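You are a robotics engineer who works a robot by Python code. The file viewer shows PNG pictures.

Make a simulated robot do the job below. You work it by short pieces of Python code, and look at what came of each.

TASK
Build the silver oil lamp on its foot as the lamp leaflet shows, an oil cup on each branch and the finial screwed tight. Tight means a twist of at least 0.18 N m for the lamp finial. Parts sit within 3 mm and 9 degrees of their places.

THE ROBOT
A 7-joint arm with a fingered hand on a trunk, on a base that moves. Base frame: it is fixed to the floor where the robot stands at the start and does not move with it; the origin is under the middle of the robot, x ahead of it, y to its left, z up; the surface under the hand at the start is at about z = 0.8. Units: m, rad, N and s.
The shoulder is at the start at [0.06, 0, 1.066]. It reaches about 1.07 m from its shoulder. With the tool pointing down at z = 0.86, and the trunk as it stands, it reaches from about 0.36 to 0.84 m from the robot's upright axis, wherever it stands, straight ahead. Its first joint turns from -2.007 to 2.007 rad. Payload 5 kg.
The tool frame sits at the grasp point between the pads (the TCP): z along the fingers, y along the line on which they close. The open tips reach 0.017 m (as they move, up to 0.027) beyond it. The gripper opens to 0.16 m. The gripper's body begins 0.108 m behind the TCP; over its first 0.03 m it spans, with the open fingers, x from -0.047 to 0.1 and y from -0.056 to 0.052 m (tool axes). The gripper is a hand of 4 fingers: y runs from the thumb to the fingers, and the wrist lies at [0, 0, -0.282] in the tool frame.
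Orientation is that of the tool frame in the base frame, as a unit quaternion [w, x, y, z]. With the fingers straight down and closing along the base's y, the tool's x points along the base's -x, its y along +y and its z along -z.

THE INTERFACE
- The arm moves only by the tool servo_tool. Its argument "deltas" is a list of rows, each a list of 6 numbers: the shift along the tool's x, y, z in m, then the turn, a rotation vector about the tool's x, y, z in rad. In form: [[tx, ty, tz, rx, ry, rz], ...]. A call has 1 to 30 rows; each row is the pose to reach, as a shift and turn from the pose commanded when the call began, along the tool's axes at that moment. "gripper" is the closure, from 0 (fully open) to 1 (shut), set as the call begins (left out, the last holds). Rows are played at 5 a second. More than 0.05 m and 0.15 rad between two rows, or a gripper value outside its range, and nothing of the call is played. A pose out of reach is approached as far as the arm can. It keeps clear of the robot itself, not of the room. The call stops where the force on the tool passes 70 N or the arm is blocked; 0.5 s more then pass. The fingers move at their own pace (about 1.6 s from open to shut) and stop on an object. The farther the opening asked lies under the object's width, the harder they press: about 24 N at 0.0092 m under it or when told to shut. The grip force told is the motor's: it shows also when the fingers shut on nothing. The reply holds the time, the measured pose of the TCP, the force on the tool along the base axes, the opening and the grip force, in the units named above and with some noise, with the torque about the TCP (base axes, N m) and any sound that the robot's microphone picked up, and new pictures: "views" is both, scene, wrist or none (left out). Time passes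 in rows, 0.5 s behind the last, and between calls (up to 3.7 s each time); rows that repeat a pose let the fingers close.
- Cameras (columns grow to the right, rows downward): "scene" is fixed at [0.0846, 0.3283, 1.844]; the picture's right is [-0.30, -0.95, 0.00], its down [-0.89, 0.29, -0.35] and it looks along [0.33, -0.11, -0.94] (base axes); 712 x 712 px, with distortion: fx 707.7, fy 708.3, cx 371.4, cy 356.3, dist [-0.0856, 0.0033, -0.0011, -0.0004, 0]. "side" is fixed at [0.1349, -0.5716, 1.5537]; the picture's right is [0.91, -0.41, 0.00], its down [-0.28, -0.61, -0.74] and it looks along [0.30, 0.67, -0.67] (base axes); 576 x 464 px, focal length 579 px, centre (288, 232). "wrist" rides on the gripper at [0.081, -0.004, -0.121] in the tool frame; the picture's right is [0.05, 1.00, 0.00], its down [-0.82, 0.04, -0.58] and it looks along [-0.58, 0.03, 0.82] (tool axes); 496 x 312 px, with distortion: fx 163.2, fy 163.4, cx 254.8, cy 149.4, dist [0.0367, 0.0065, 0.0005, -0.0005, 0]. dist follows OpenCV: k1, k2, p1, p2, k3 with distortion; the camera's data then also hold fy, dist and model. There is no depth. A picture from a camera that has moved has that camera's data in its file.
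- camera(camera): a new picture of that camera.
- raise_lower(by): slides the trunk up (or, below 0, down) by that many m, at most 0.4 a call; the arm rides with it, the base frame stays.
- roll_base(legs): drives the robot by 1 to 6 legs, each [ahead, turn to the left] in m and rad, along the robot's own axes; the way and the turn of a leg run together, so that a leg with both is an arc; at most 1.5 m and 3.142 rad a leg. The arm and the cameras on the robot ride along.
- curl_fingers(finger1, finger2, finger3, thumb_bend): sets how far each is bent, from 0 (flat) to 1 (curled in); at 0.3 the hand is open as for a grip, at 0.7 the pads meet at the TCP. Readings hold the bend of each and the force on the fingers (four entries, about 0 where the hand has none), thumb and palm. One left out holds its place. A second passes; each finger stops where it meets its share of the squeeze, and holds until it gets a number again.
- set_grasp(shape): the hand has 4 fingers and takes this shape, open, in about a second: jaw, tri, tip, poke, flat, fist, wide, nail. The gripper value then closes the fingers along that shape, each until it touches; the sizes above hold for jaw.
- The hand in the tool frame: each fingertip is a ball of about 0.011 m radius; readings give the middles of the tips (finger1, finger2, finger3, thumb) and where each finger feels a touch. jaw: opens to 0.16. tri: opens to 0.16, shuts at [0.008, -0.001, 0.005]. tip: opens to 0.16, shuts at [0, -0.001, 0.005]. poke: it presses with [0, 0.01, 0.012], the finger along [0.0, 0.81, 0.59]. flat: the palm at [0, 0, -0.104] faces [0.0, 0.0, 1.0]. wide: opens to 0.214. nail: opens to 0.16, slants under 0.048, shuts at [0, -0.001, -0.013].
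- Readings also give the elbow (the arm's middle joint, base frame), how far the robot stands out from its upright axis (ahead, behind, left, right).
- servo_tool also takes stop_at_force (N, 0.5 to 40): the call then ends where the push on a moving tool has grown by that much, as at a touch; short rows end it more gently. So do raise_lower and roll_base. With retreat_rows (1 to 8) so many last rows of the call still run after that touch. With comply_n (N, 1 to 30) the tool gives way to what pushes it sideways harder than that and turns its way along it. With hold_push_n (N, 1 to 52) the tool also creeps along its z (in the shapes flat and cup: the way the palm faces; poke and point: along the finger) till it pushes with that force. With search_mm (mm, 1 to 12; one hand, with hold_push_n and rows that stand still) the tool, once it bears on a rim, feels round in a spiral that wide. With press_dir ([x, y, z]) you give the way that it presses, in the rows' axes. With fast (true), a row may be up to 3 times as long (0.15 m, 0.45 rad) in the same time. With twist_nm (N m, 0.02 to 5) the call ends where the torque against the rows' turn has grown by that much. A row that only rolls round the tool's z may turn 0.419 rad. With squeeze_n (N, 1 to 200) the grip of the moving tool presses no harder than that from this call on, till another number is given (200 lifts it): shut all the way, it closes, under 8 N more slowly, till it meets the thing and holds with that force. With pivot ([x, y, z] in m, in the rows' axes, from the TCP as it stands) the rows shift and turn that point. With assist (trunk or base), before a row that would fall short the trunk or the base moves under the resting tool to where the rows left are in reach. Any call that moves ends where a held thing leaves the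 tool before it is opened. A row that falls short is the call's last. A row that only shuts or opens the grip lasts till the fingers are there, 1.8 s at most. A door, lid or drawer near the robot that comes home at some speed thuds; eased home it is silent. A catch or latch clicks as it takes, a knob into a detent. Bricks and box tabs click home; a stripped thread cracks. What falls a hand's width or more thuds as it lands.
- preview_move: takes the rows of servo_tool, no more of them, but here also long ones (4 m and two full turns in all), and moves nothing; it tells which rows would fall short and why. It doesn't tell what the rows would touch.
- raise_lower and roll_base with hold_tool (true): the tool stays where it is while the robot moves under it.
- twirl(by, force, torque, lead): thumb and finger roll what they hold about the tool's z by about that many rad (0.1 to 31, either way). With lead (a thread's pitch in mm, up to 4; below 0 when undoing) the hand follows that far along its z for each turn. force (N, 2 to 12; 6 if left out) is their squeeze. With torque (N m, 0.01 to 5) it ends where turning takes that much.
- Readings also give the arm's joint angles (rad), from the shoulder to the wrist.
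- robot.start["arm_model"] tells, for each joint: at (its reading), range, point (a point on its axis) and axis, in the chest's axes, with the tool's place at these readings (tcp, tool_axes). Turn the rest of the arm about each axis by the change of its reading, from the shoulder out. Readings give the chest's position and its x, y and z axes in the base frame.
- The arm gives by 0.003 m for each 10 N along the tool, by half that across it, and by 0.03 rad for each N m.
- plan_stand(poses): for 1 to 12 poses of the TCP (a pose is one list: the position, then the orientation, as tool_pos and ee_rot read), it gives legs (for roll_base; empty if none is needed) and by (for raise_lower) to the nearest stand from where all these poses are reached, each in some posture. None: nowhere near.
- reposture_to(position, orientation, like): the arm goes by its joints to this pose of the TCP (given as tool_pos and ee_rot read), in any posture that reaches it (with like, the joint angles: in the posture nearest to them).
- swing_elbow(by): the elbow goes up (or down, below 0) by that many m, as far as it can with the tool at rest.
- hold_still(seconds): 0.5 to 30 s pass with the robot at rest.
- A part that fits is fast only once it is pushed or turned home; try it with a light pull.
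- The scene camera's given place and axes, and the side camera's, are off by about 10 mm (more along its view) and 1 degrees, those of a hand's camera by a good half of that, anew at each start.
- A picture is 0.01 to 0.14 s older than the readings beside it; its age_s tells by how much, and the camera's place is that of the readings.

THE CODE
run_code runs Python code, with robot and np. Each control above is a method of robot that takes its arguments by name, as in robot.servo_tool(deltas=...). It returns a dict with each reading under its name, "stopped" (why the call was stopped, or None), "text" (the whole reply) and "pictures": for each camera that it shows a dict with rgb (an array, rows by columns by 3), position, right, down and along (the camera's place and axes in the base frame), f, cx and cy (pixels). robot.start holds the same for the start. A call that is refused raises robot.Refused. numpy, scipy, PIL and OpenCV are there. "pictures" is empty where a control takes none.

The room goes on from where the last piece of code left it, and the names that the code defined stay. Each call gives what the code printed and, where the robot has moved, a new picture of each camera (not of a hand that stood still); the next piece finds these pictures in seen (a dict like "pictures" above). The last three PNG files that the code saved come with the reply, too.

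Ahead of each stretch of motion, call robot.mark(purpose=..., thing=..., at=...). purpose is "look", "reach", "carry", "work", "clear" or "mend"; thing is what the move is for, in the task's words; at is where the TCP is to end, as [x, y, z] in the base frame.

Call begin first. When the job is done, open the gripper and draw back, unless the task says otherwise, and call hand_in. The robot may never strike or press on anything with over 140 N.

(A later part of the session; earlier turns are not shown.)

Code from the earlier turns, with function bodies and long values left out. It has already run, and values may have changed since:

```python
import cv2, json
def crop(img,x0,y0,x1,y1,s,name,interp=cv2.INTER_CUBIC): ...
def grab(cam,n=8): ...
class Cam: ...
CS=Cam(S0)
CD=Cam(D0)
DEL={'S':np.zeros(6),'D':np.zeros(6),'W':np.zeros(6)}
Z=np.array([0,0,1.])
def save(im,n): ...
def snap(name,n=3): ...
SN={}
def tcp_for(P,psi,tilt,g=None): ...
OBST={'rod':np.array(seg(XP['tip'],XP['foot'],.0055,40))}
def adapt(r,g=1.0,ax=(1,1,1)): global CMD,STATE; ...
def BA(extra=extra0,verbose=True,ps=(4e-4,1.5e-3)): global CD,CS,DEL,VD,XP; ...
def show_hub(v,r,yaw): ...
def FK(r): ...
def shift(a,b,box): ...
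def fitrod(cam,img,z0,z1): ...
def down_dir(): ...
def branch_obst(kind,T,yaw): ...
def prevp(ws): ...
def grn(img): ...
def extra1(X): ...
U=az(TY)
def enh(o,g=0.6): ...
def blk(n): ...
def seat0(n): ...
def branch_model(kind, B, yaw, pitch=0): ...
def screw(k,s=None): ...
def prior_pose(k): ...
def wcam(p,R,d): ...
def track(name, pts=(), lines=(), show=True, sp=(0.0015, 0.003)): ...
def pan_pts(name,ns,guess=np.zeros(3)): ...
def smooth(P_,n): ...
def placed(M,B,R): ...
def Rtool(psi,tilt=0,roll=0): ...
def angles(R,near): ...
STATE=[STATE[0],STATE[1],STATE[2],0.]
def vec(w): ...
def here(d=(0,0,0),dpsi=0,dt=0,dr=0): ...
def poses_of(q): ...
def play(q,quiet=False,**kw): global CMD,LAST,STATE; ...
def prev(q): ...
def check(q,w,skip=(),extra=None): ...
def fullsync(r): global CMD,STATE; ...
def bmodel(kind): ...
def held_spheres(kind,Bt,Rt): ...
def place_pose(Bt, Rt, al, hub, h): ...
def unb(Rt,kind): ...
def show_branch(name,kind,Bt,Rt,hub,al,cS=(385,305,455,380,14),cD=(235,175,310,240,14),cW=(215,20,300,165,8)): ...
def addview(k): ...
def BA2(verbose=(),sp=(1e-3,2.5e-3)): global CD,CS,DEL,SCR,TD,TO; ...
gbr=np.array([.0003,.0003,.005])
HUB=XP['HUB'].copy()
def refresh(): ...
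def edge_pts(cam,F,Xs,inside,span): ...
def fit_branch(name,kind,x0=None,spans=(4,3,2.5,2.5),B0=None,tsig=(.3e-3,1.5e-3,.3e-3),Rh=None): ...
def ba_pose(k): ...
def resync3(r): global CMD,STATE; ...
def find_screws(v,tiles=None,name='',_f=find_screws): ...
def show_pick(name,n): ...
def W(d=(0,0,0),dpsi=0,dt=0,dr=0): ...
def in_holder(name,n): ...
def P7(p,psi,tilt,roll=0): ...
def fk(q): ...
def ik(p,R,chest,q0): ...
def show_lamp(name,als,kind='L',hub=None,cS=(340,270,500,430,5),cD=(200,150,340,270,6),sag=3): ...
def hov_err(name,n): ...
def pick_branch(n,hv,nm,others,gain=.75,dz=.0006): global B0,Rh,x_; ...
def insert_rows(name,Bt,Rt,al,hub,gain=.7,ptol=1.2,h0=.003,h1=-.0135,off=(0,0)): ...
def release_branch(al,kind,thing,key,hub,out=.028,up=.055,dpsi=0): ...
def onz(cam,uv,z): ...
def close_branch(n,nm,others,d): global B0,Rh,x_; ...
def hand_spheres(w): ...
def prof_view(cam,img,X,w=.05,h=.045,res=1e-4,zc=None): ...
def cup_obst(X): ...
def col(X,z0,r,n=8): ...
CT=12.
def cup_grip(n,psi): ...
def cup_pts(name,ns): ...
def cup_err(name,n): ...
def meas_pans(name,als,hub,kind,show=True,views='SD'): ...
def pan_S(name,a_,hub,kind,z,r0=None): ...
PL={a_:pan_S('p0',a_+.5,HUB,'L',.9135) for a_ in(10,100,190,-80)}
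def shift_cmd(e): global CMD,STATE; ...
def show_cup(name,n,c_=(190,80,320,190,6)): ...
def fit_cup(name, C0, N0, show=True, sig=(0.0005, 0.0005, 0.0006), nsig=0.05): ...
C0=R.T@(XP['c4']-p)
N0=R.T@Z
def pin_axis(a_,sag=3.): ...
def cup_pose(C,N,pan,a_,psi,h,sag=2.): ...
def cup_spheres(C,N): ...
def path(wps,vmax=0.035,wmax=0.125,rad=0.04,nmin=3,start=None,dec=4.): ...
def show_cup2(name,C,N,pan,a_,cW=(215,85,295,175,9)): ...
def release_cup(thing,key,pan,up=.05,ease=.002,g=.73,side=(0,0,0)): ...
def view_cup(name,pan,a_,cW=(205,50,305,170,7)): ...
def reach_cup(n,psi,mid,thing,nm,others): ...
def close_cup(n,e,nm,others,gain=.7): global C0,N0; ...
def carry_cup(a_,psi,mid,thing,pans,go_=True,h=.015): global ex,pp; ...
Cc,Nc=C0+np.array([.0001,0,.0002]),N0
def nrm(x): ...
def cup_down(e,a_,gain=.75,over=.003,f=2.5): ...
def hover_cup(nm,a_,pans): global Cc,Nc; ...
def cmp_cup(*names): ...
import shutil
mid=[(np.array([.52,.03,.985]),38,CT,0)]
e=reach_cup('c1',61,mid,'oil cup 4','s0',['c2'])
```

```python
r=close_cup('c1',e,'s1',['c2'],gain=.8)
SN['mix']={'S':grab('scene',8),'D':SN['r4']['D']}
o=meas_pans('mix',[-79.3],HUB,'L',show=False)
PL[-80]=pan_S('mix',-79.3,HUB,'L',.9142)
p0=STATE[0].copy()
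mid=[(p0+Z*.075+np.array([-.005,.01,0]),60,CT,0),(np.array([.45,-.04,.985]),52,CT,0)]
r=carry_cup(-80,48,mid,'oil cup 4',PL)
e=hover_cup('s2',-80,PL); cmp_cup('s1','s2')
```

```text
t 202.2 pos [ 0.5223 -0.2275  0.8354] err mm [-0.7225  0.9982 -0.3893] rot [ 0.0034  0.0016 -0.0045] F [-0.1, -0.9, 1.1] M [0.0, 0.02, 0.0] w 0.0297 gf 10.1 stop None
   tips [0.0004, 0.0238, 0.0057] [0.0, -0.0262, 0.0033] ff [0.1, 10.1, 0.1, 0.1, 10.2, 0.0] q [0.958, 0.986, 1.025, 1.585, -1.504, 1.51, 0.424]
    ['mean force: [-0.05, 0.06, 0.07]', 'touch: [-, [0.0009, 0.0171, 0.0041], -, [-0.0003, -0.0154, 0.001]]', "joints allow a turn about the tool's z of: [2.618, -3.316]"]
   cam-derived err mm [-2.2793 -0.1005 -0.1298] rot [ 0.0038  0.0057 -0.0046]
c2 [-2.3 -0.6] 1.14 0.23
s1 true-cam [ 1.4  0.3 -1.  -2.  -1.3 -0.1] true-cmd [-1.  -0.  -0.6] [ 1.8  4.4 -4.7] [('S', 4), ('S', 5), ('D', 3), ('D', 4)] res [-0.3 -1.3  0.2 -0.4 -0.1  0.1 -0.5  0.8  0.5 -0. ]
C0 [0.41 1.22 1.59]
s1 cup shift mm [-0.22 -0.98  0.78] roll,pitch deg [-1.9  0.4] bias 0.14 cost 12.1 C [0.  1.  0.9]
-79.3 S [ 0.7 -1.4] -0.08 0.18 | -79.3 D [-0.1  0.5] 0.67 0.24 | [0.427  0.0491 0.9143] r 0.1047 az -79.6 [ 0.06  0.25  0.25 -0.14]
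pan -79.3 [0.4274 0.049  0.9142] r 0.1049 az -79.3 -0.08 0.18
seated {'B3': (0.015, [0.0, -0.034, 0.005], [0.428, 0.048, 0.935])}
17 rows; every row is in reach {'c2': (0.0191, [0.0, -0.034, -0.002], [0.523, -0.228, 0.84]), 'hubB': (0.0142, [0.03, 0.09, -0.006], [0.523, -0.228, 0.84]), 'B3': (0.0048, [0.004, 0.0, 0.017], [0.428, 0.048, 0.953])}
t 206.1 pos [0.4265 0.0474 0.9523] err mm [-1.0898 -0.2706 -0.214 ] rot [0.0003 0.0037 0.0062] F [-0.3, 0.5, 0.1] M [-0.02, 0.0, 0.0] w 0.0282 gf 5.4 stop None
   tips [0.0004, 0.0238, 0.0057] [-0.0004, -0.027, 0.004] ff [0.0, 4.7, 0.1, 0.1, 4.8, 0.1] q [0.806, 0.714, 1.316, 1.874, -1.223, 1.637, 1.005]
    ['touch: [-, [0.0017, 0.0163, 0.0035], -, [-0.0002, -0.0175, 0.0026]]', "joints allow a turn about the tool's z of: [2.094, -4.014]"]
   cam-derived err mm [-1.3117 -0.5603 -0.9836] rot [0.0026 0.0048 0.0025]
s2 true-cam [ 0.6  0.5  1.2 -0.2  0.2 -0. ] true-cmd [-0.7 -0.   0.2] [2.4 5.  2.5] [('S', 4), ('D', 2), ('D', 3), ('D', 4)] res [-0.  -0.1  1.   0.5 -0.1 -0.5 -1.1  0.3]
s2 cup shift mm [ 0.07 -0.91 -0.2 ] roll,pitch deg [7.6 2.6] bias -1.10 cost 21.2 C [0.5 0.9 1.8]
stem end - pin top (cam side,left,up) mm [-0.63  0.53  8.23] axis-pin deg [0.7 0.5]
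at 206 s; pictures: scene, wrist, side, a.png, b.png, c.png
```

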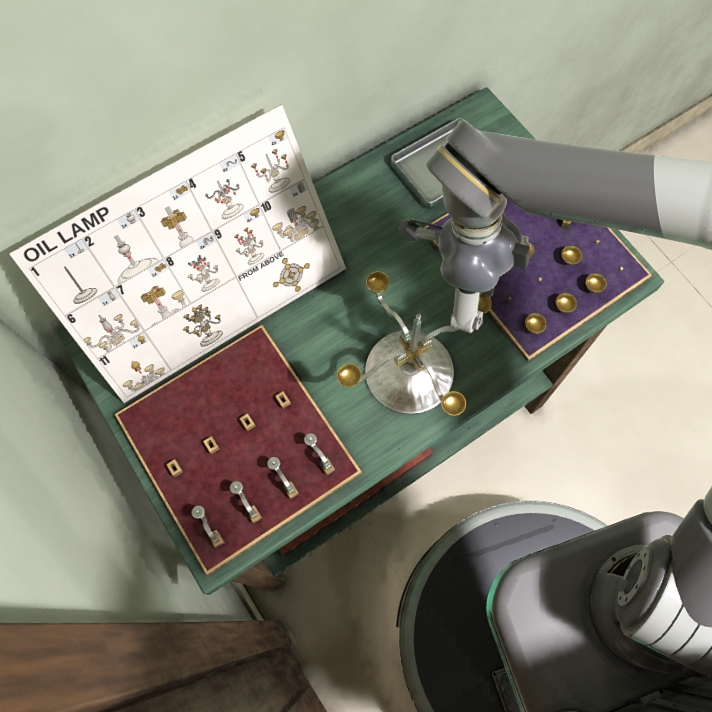

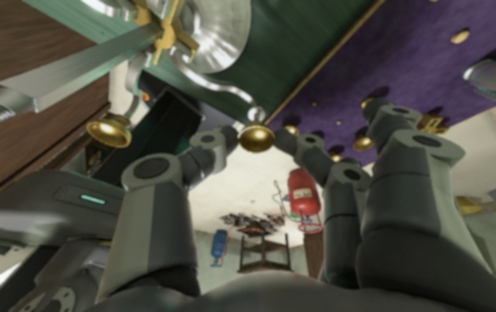

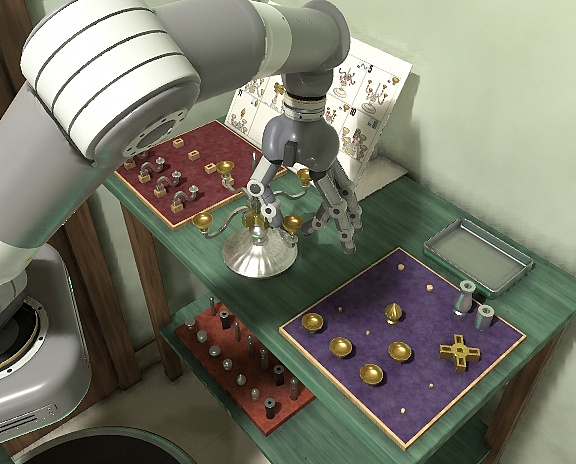

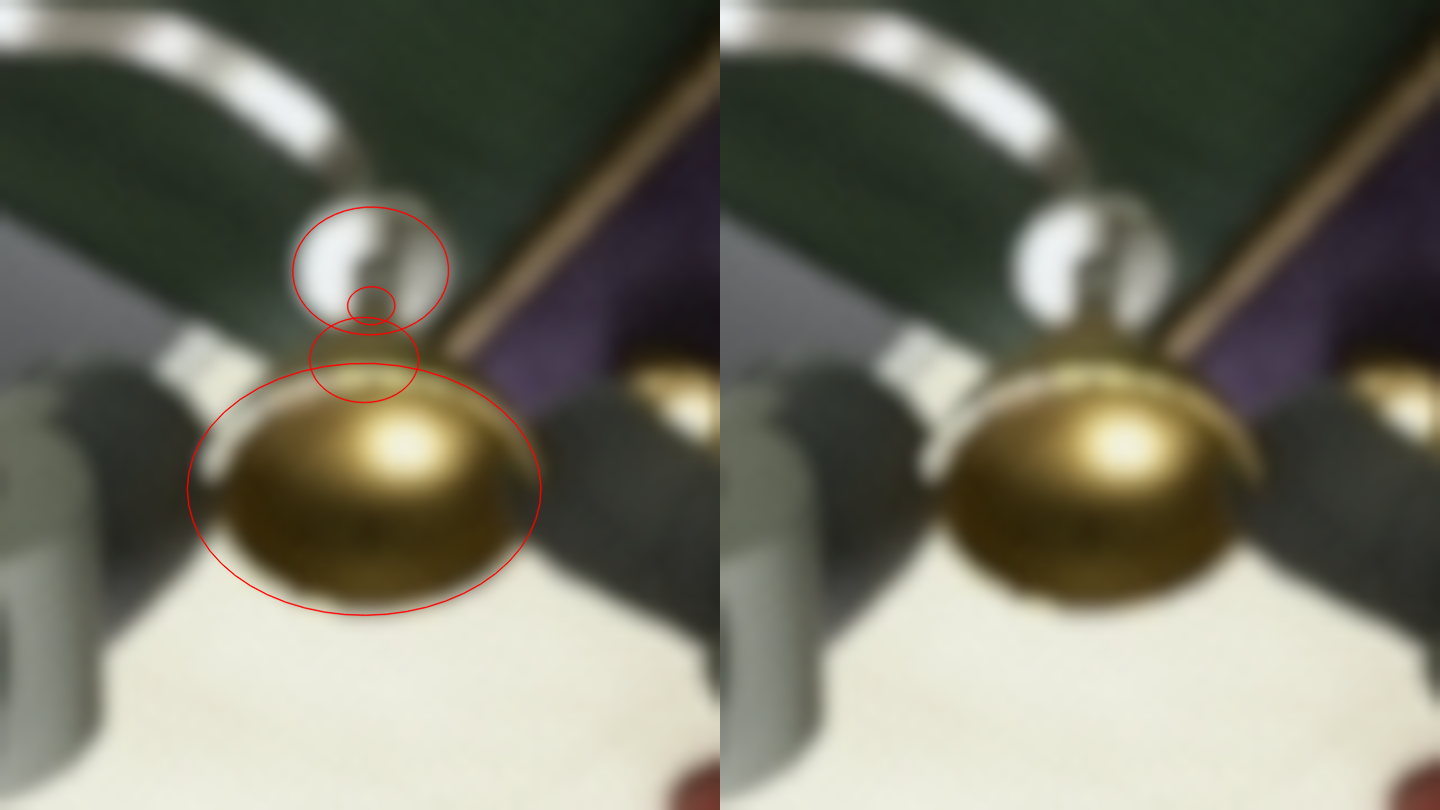

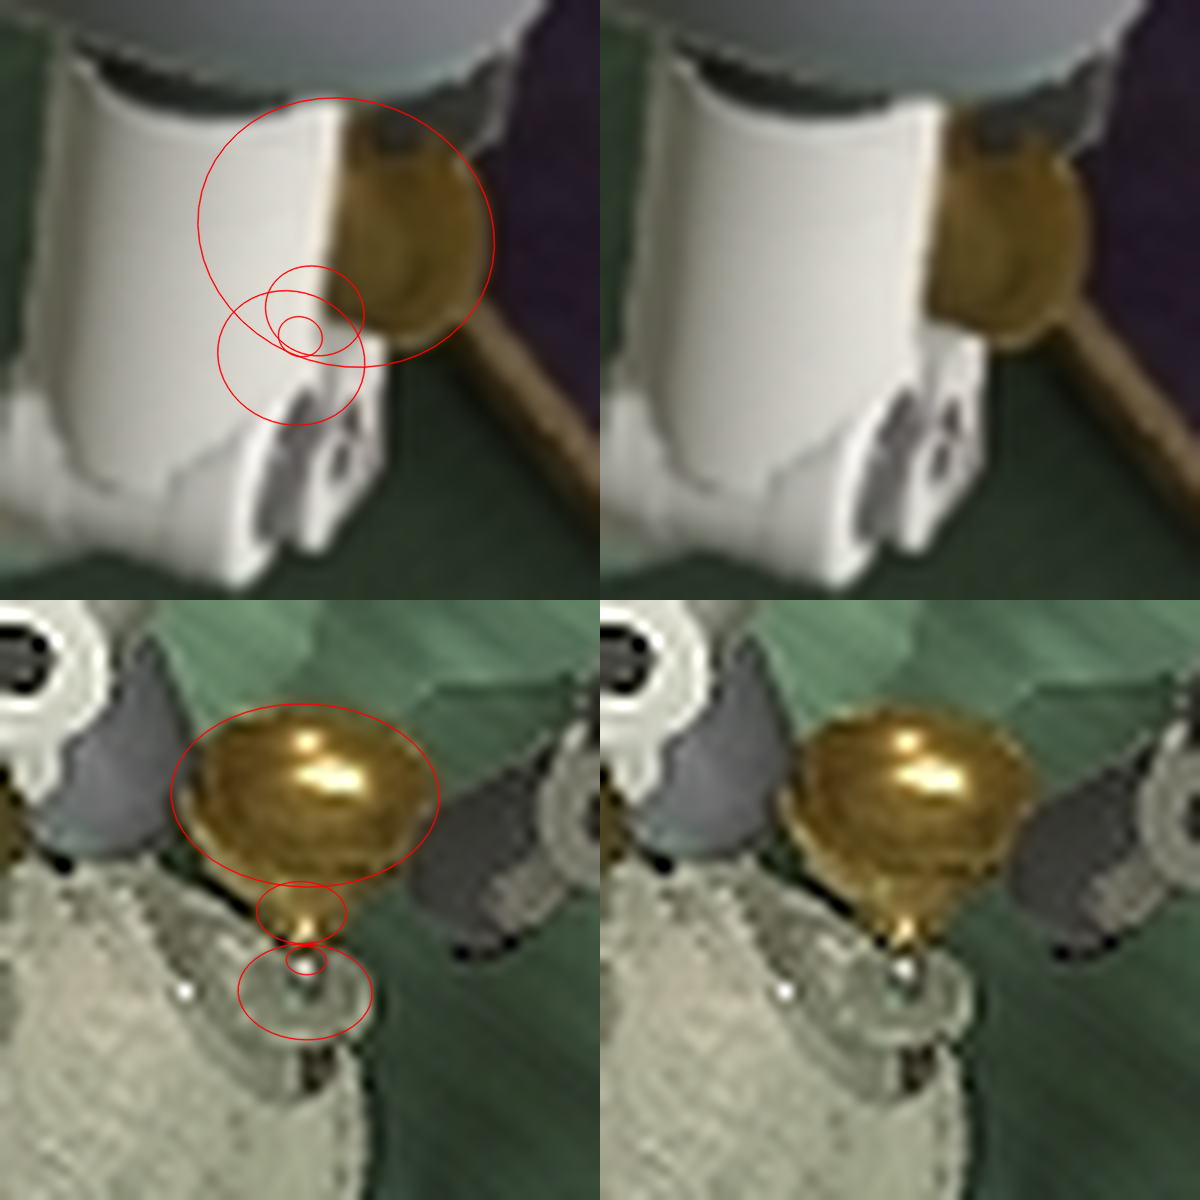

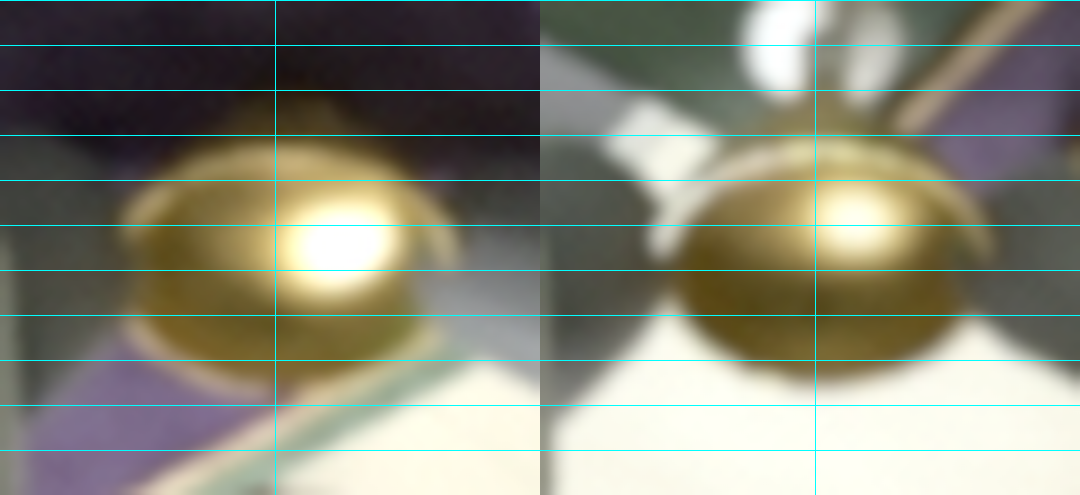

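```python
r=cup_down(e,-80,gain=.7,over=.003)
v=snap('s3'); track('s3'); e=show_cup2('s3',Cc,Nc,PL[-80],-80)
```

```text
t 207.8 pos [0.4279 0.0494 0.9355] err mm [-0.1461  1.0091  1.1983] rot [0.     0.0034 0.0018] F [0.1, -1.0, 1.3] M [0.02, 0.01, -0.05] w 0.0282 gf 5.5 stop None
   tips [0.0004, 0.0238, 0.0057] [-0.0004, -0.027, 0.004] ff [0.0, 4.9, 0.1, 0.0, 4.5, 0.0] q [0.787, 0.735, 1.288, 1.888, -1.234, 1.6, 1.038]
    ['touch: [-, [0.0019, 0.0171, 0.0041], -, [-0.0003, -0.0166, 0.0021]]', "joints allow a turn about the tool's z of: [2.094, -4.014]"]
   cam-derived err mm [-1.1692  0.4507  0.6485] rot [0.0028 0.0039 0.0038]
s3 true-cam [ 0.9  0.1  0.5  0.3 -0.   0.1] true-cmd [-0.3  0.6  1.2] [3.  3.8 4. ] [('S', 4), ('S', 5), ('D', 2), ('D', 3)] res [-0.2  0.1  0.2  0.3  1.   1.  -0.6 -1.3]
stem end - pin top (cam side,left,up) mm [ 0.97  0.76 -9.03] axis-pin deg [0.6 0.5]
at 208 s; pictures: scene, wrist, side, a.png, b.png
```

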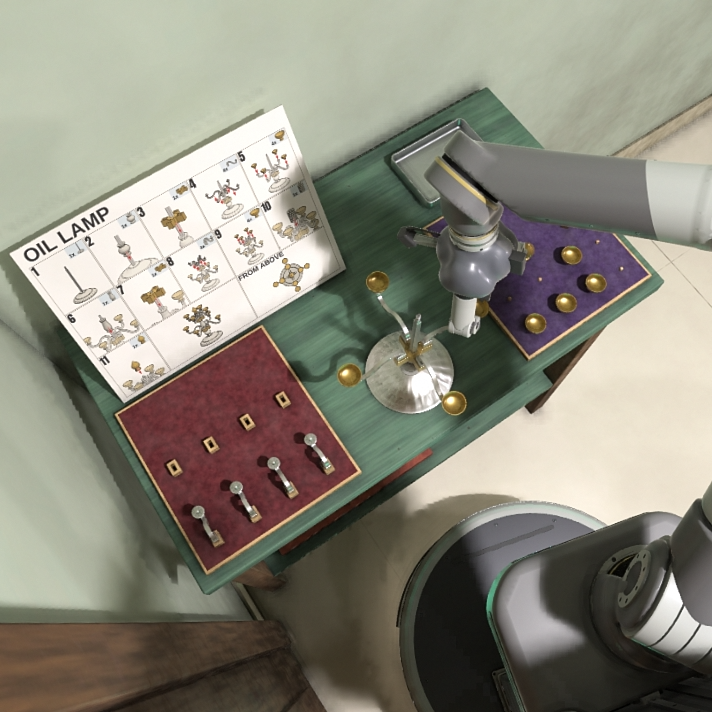

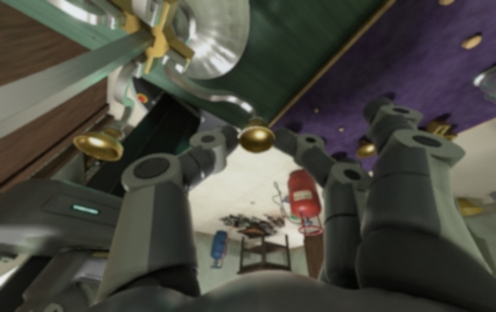

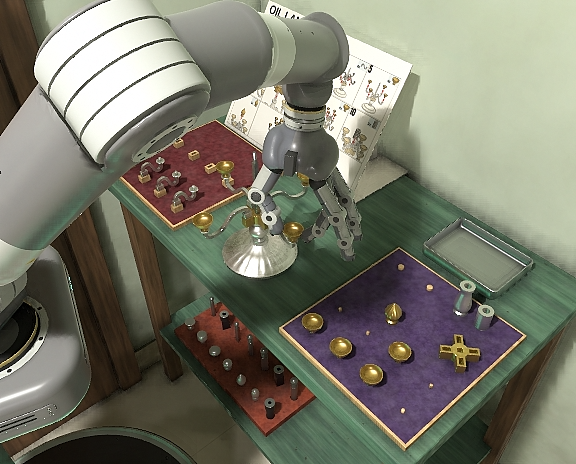

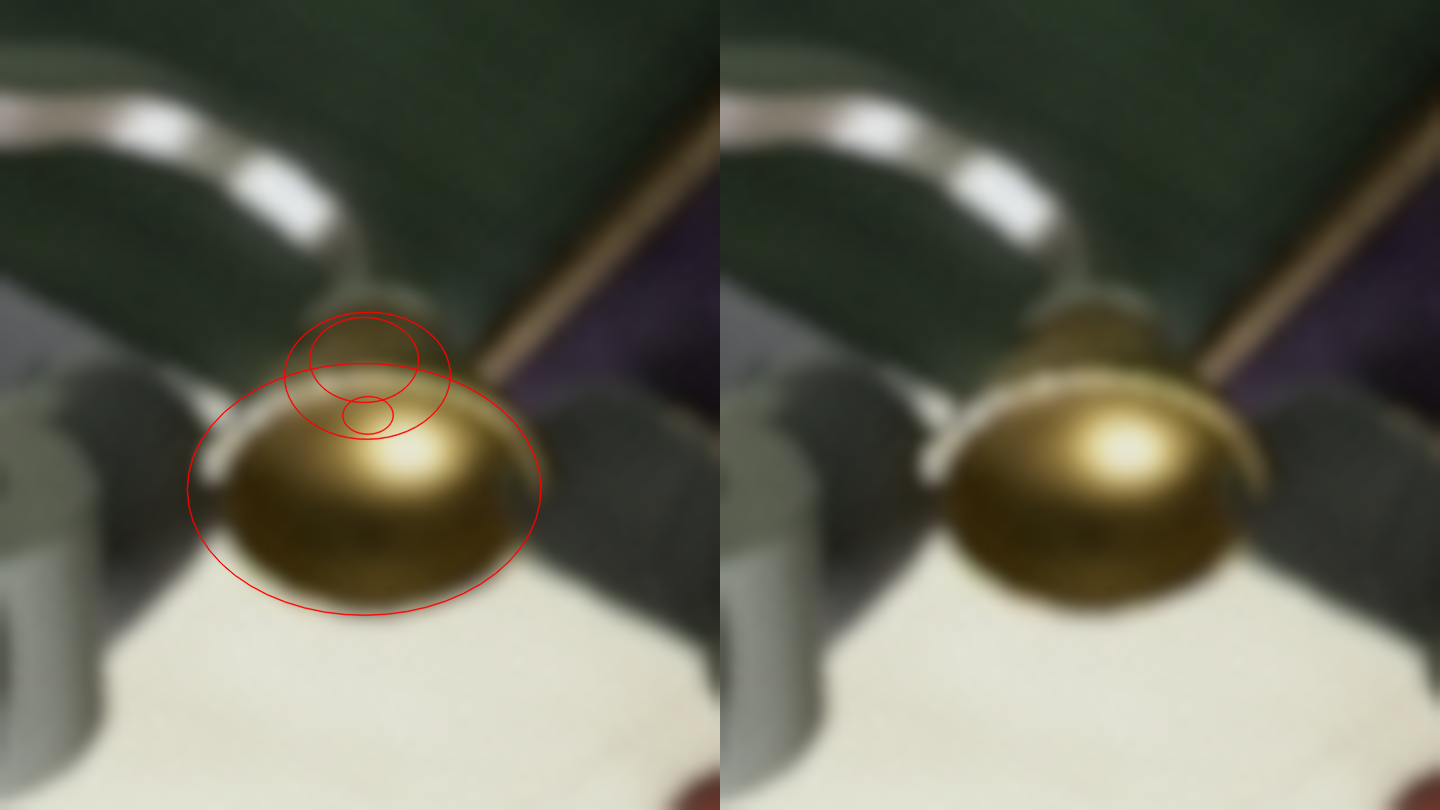

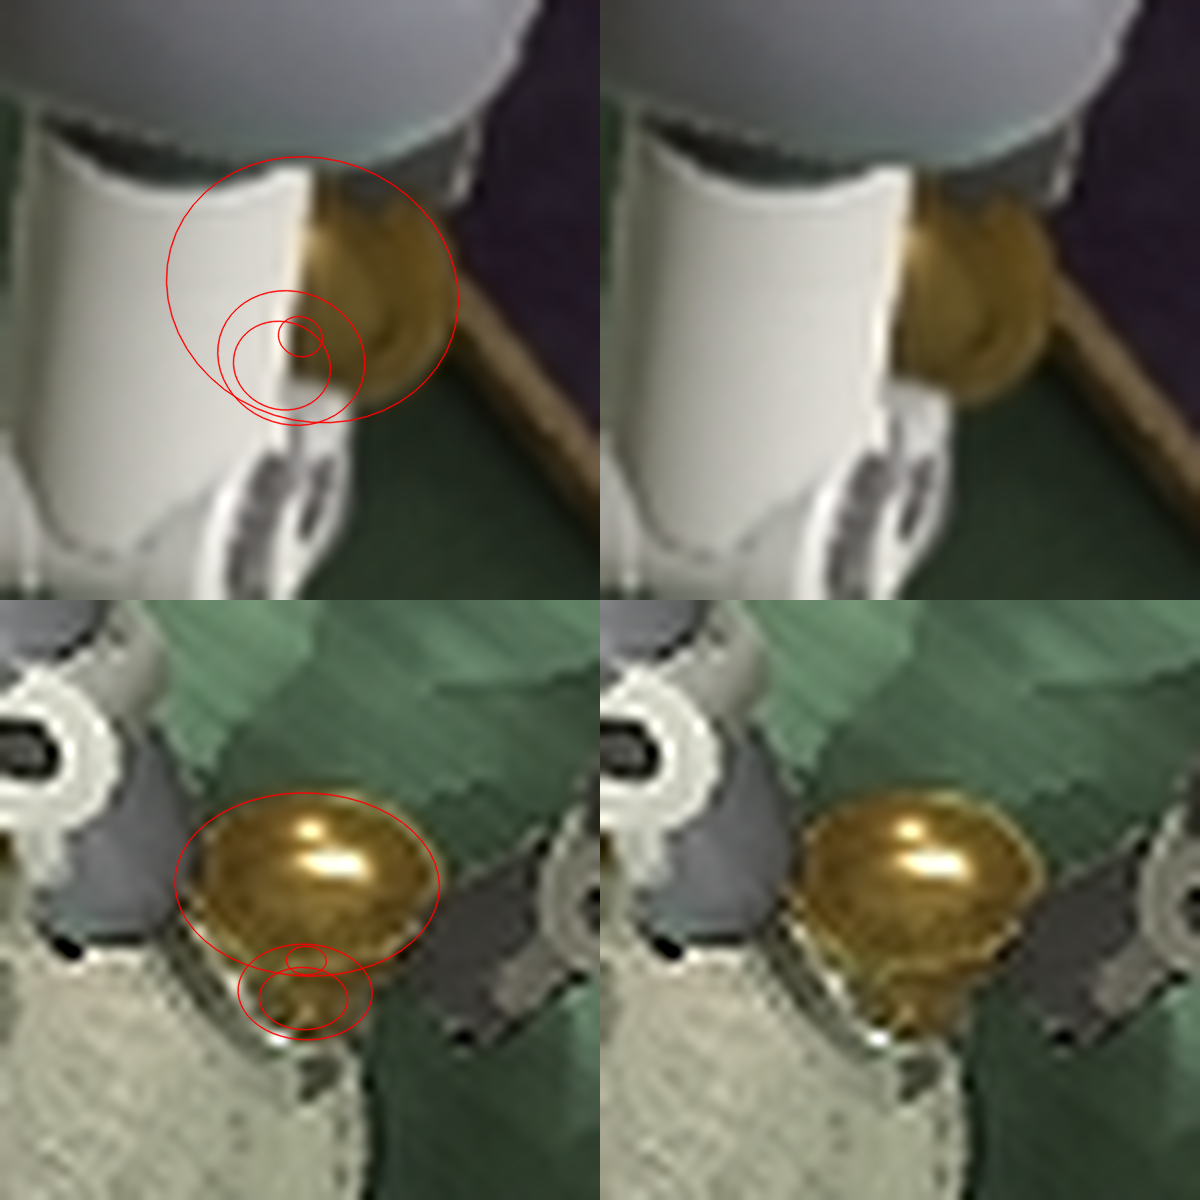

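```python
SN['mix']={'S':grab('scene',10),'D':grab('side',10)}
ims=[]
for cam,img in[(CD,SN['mix']['D']['rgb']),(SN['q0']['cw'],SN['q0']['W']['rgb']),(SN['p1']['cw'],SN['p1']['W']['rgb'])]:
    ims.append(prof_view(cam,img,XP['vase'].copy(),w=.05,h=.09,zc=.8446))
save(np.hstack(ims),'a.png')
L_=[]
for k,v in SN.items():
    if 'W' not in v: continue
    cw=v.get('cw') or Cam(v['W'],DEL['W']); X=XP['vase']-Z*.03; d=X-cw.t; uv=cw.proj(X)
    if (d@cw.R)[2]>.02 and 15<uv[0]<480 and 15<uv[1]<300: L_.append((round(np.linalg.norm(d),3),round(np.degrees(np.arcsin(-d[2]/np.linalg.norm(d)))),k,np.round(uv)))
L_.sort(key=lambda x:x[0]); print(L_[:8])
ims=[]
for _,_,k,_ in L_[:3]:
    v=SN[k]; ims.append(prof_view(v.get('cw') or Cam(v['W'],DEL['W']),v['W']['rgb'],XP['vase'].copy(),w=.05,h=.09,zc=.8446))
save(np.hstack(ims),'b.png')
print('table back',onz(CS,(487,88),.803)@U,'wall foot',onz(CS,(640,158),.08)@U,onz(CS,(700,104),.08)@U)
crop(SN['mix']['S']['rgb'],495,155,595,235,12,'c.png',cv2.INTER_LANCZOS4)
```

```text
[(np.float64(0.191), 17, 'h2', array([186., 165.])), (np.float64(0.191), 16, 'h3', array([187., 167.])), (np.float64(0.208), 27, 'h1', array([191., 133.])), (np.float64(0.223), 33, 'h4', array([196., 114.])), (np.float64(0.281), 19, 'q0', array([288., 217.])), (np.float64(0.282), 20, 'q1', array([288., 215.])), (np.float64(0.313), 11, 'b1', array([228., 177.])), (np.float64(0.313), 10, 'b2', array([228., 179.]))]
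table back 0.8133278244410266 wall foot 0.7827805648713057 0.8305855152300264
at 208 s; pictures: a.png, b.png, c.png
```

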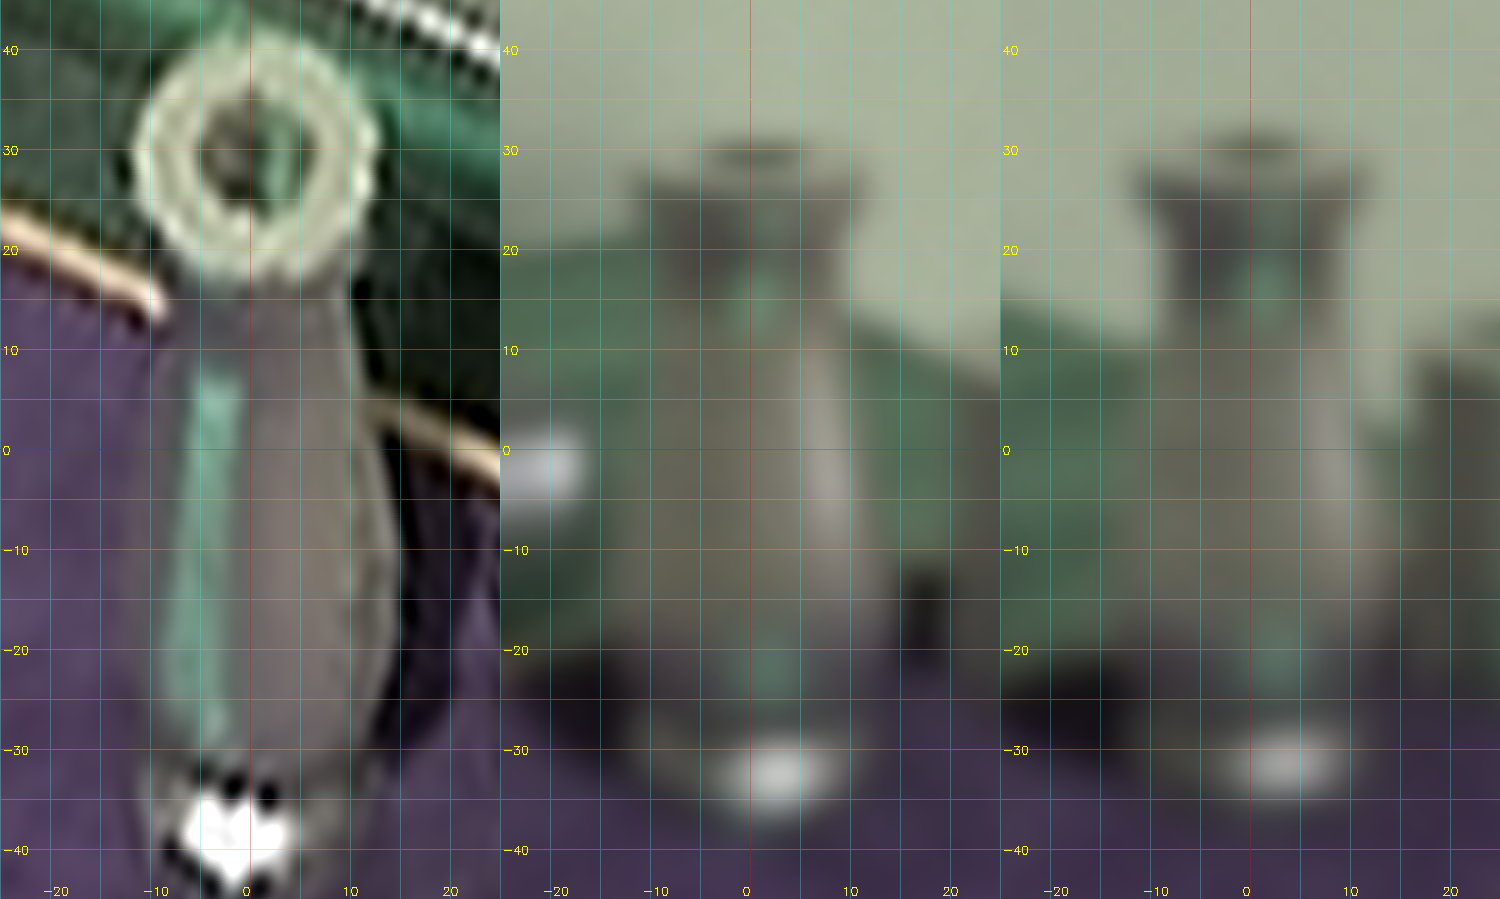

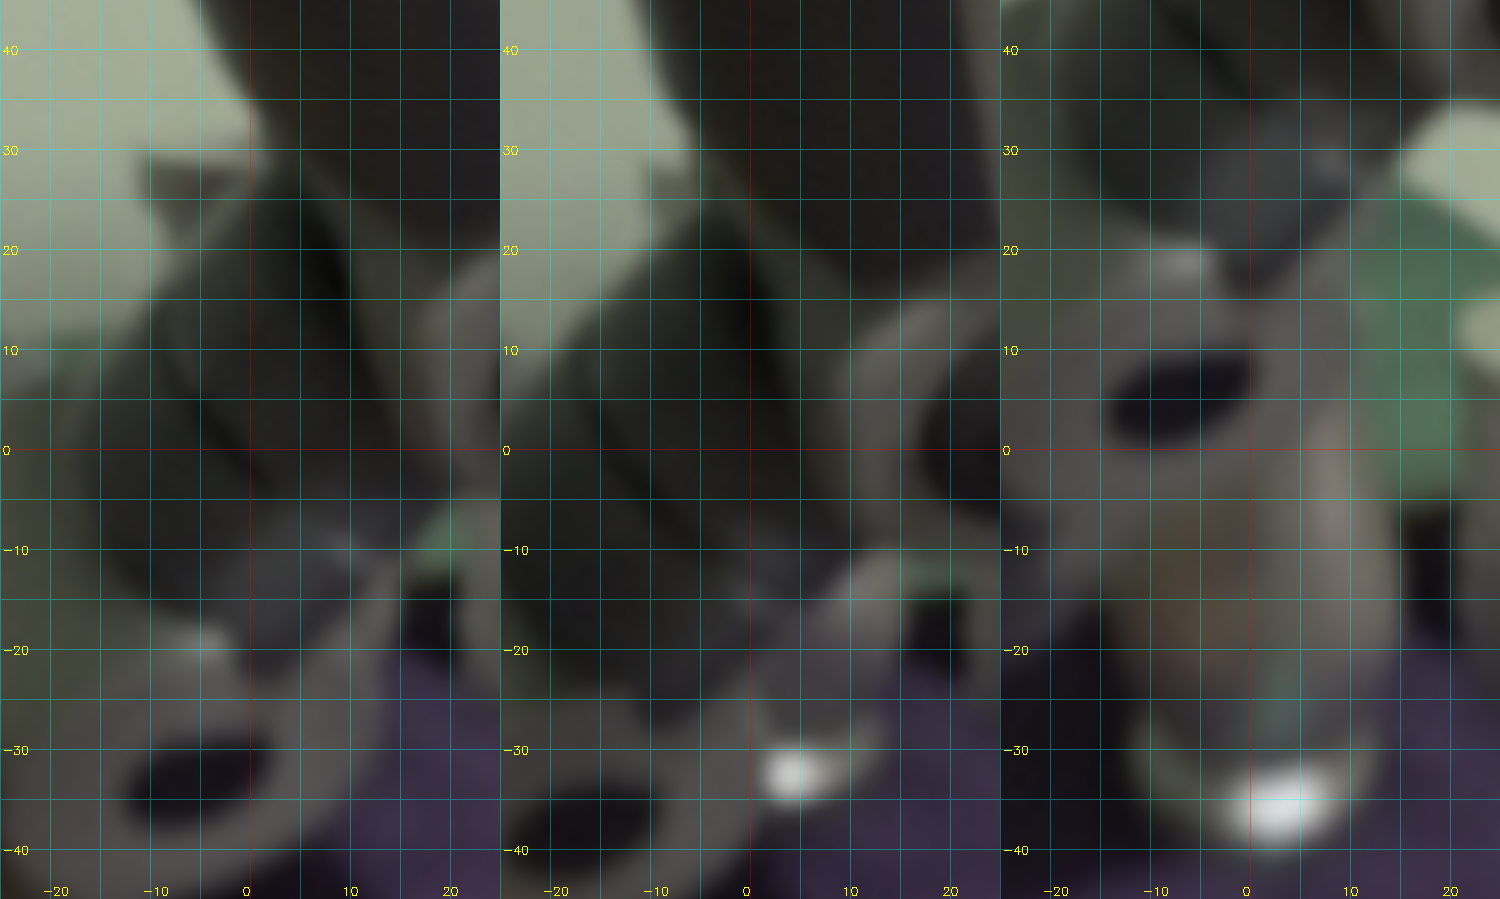

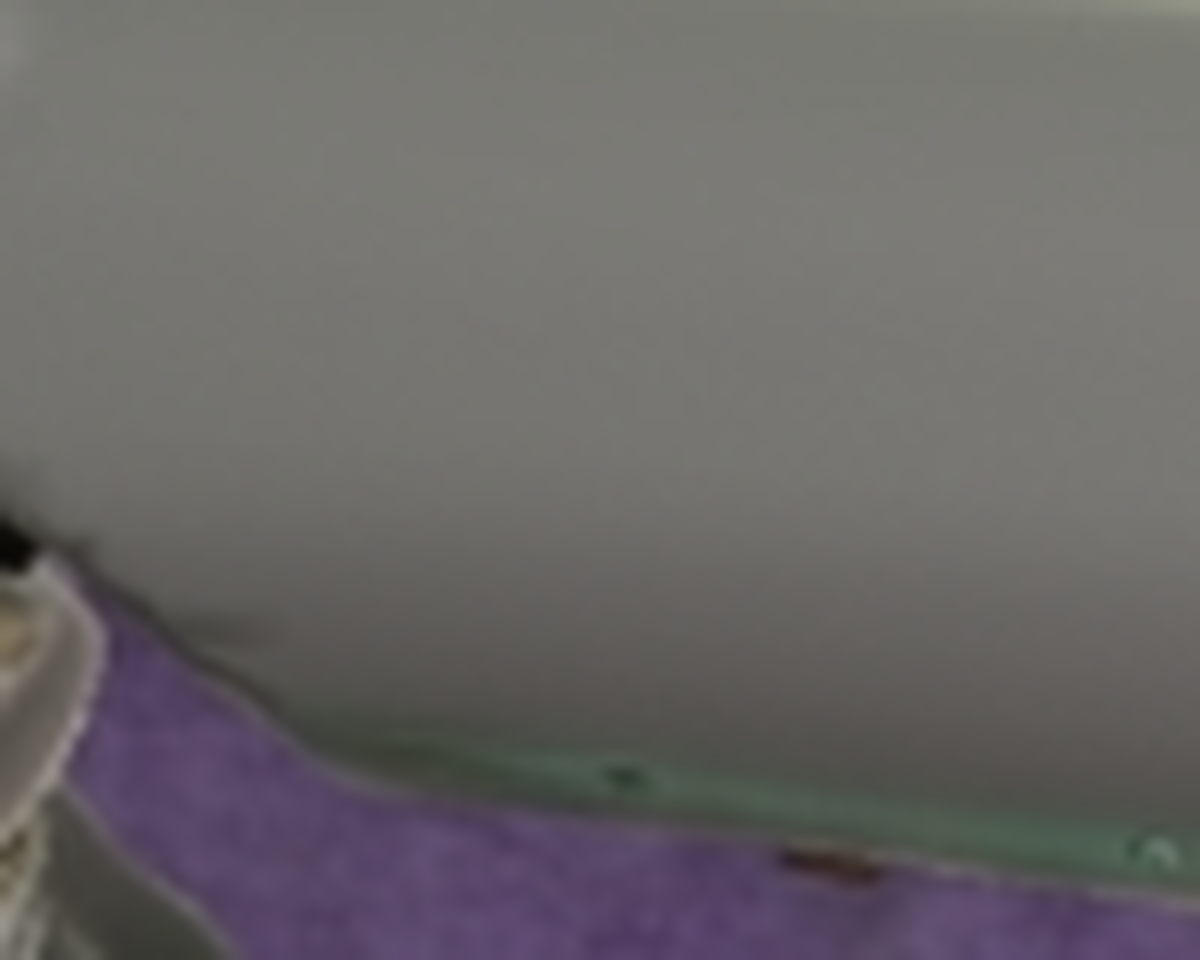

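```python
r=release_cup('oil cup 4','K3',PL[-80],ease=.0015,up=.04,g=.74)
v=snap('s4'); track('s4'); view_cup('s4',PL[-80],-80); shutil.copy('b.png','c.png')
VH=.0626; VD=.012
VP=np.array([[0,.012],[.003,.0115],[.007,.0096],[.012,.009],[.02,.0098],[.03,.012],[.04,.0137],[.047,.014],[.053,.013],[.057,.011],[.06,.0118],[.0626,.012]])
def lathe_spheres(X,N,P_):
    d=np.arange(.003,P_[-1,0]-.002,.003); ex=np.cross(N,[0,1,0]); ex/=np.linalg.norm(ex); ey=np.cross(N,ex); out=[]
    for t in d:
        rr=np.interp(t,P_[:,0],P_[:,1])-.003
        for a in np.arange(0,6.28,.785): out.append(np.r_[X-N*t+rr*(np.cos(a)*ex+np.sin(a)*ey),.003])
    return np.array(out)
OBST['vase']=lathe_spheres(XP['vase'],Z,VP)
CP=np.array([[0,.012],[.0365,.012]]); OBST['cyl']=lathe_spheres(XP['cyl'],Z,CP)
gp=tcp_for(XP['vase']-Z*VD,55,CT,gbr)
q=path([(np.array([.50,-.01,.985]),51,CT,0),(gp+Z*.075+np.array([-.01,.005,0]),55,CT,0),(gp,55,CT,0)],vmax=.035,rad=.045,dec=5.5)
print(len(q),prev(q),check(q,.037))
```

```text
6 rows; every row is in reach {'B3': (0.0158, [0.0, -0.034, 0.005], [0.428, 0.048, 0.936])}
t 209.5 pos [0.4288 0.0491 0.9731] err mm [ 0.7539  0.7091 -1.2017] rot [0.0002 0.0034 0.0036] F [-0.4, 0.5, 0.6] M [0.01, 0.02, -0.02] w 0.0401 gf 0.1 stop None
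   tips [-0.0005, 0.0306, 0.007] [-0.0003, -0.0337, 0.0041] ff [0.0, 0.1, 0.1, 0.0, 0.1, 0.0] q [0.813, 0.682, 1.332, 1.845, -1.208, 1.681, 0.962]
    ["joints allow a turn about the tool's z of: [2.269, -4.014]"]
   cam-derived err mm [-0.8155 -0.2943 -1.2876] rot [0.002  0.0039 0.0033]
s4 true-cam [ 1.1  0.6  0.9 -0.1  0.2 -0.1] true-cmd [ 0.3  0.3 -0.4] [1.9 4.2 3.2] [('S', 4), ('S', 5), ('D', 3)] res [-0.2 -0.2  0.2  0.2 -0.   0.2]
15 every row is in reach {'vase': (0.0043, [0.0, 0.029, 0.005], [0.649, -0.127, 0.879]), 'cyl': (0.0087, [0.0, 0.029, 0.005], [0.651, -0.128, 0.867])}
at 209 s; pictures: scene, wrist, side, a.png, b.png, c.png
```

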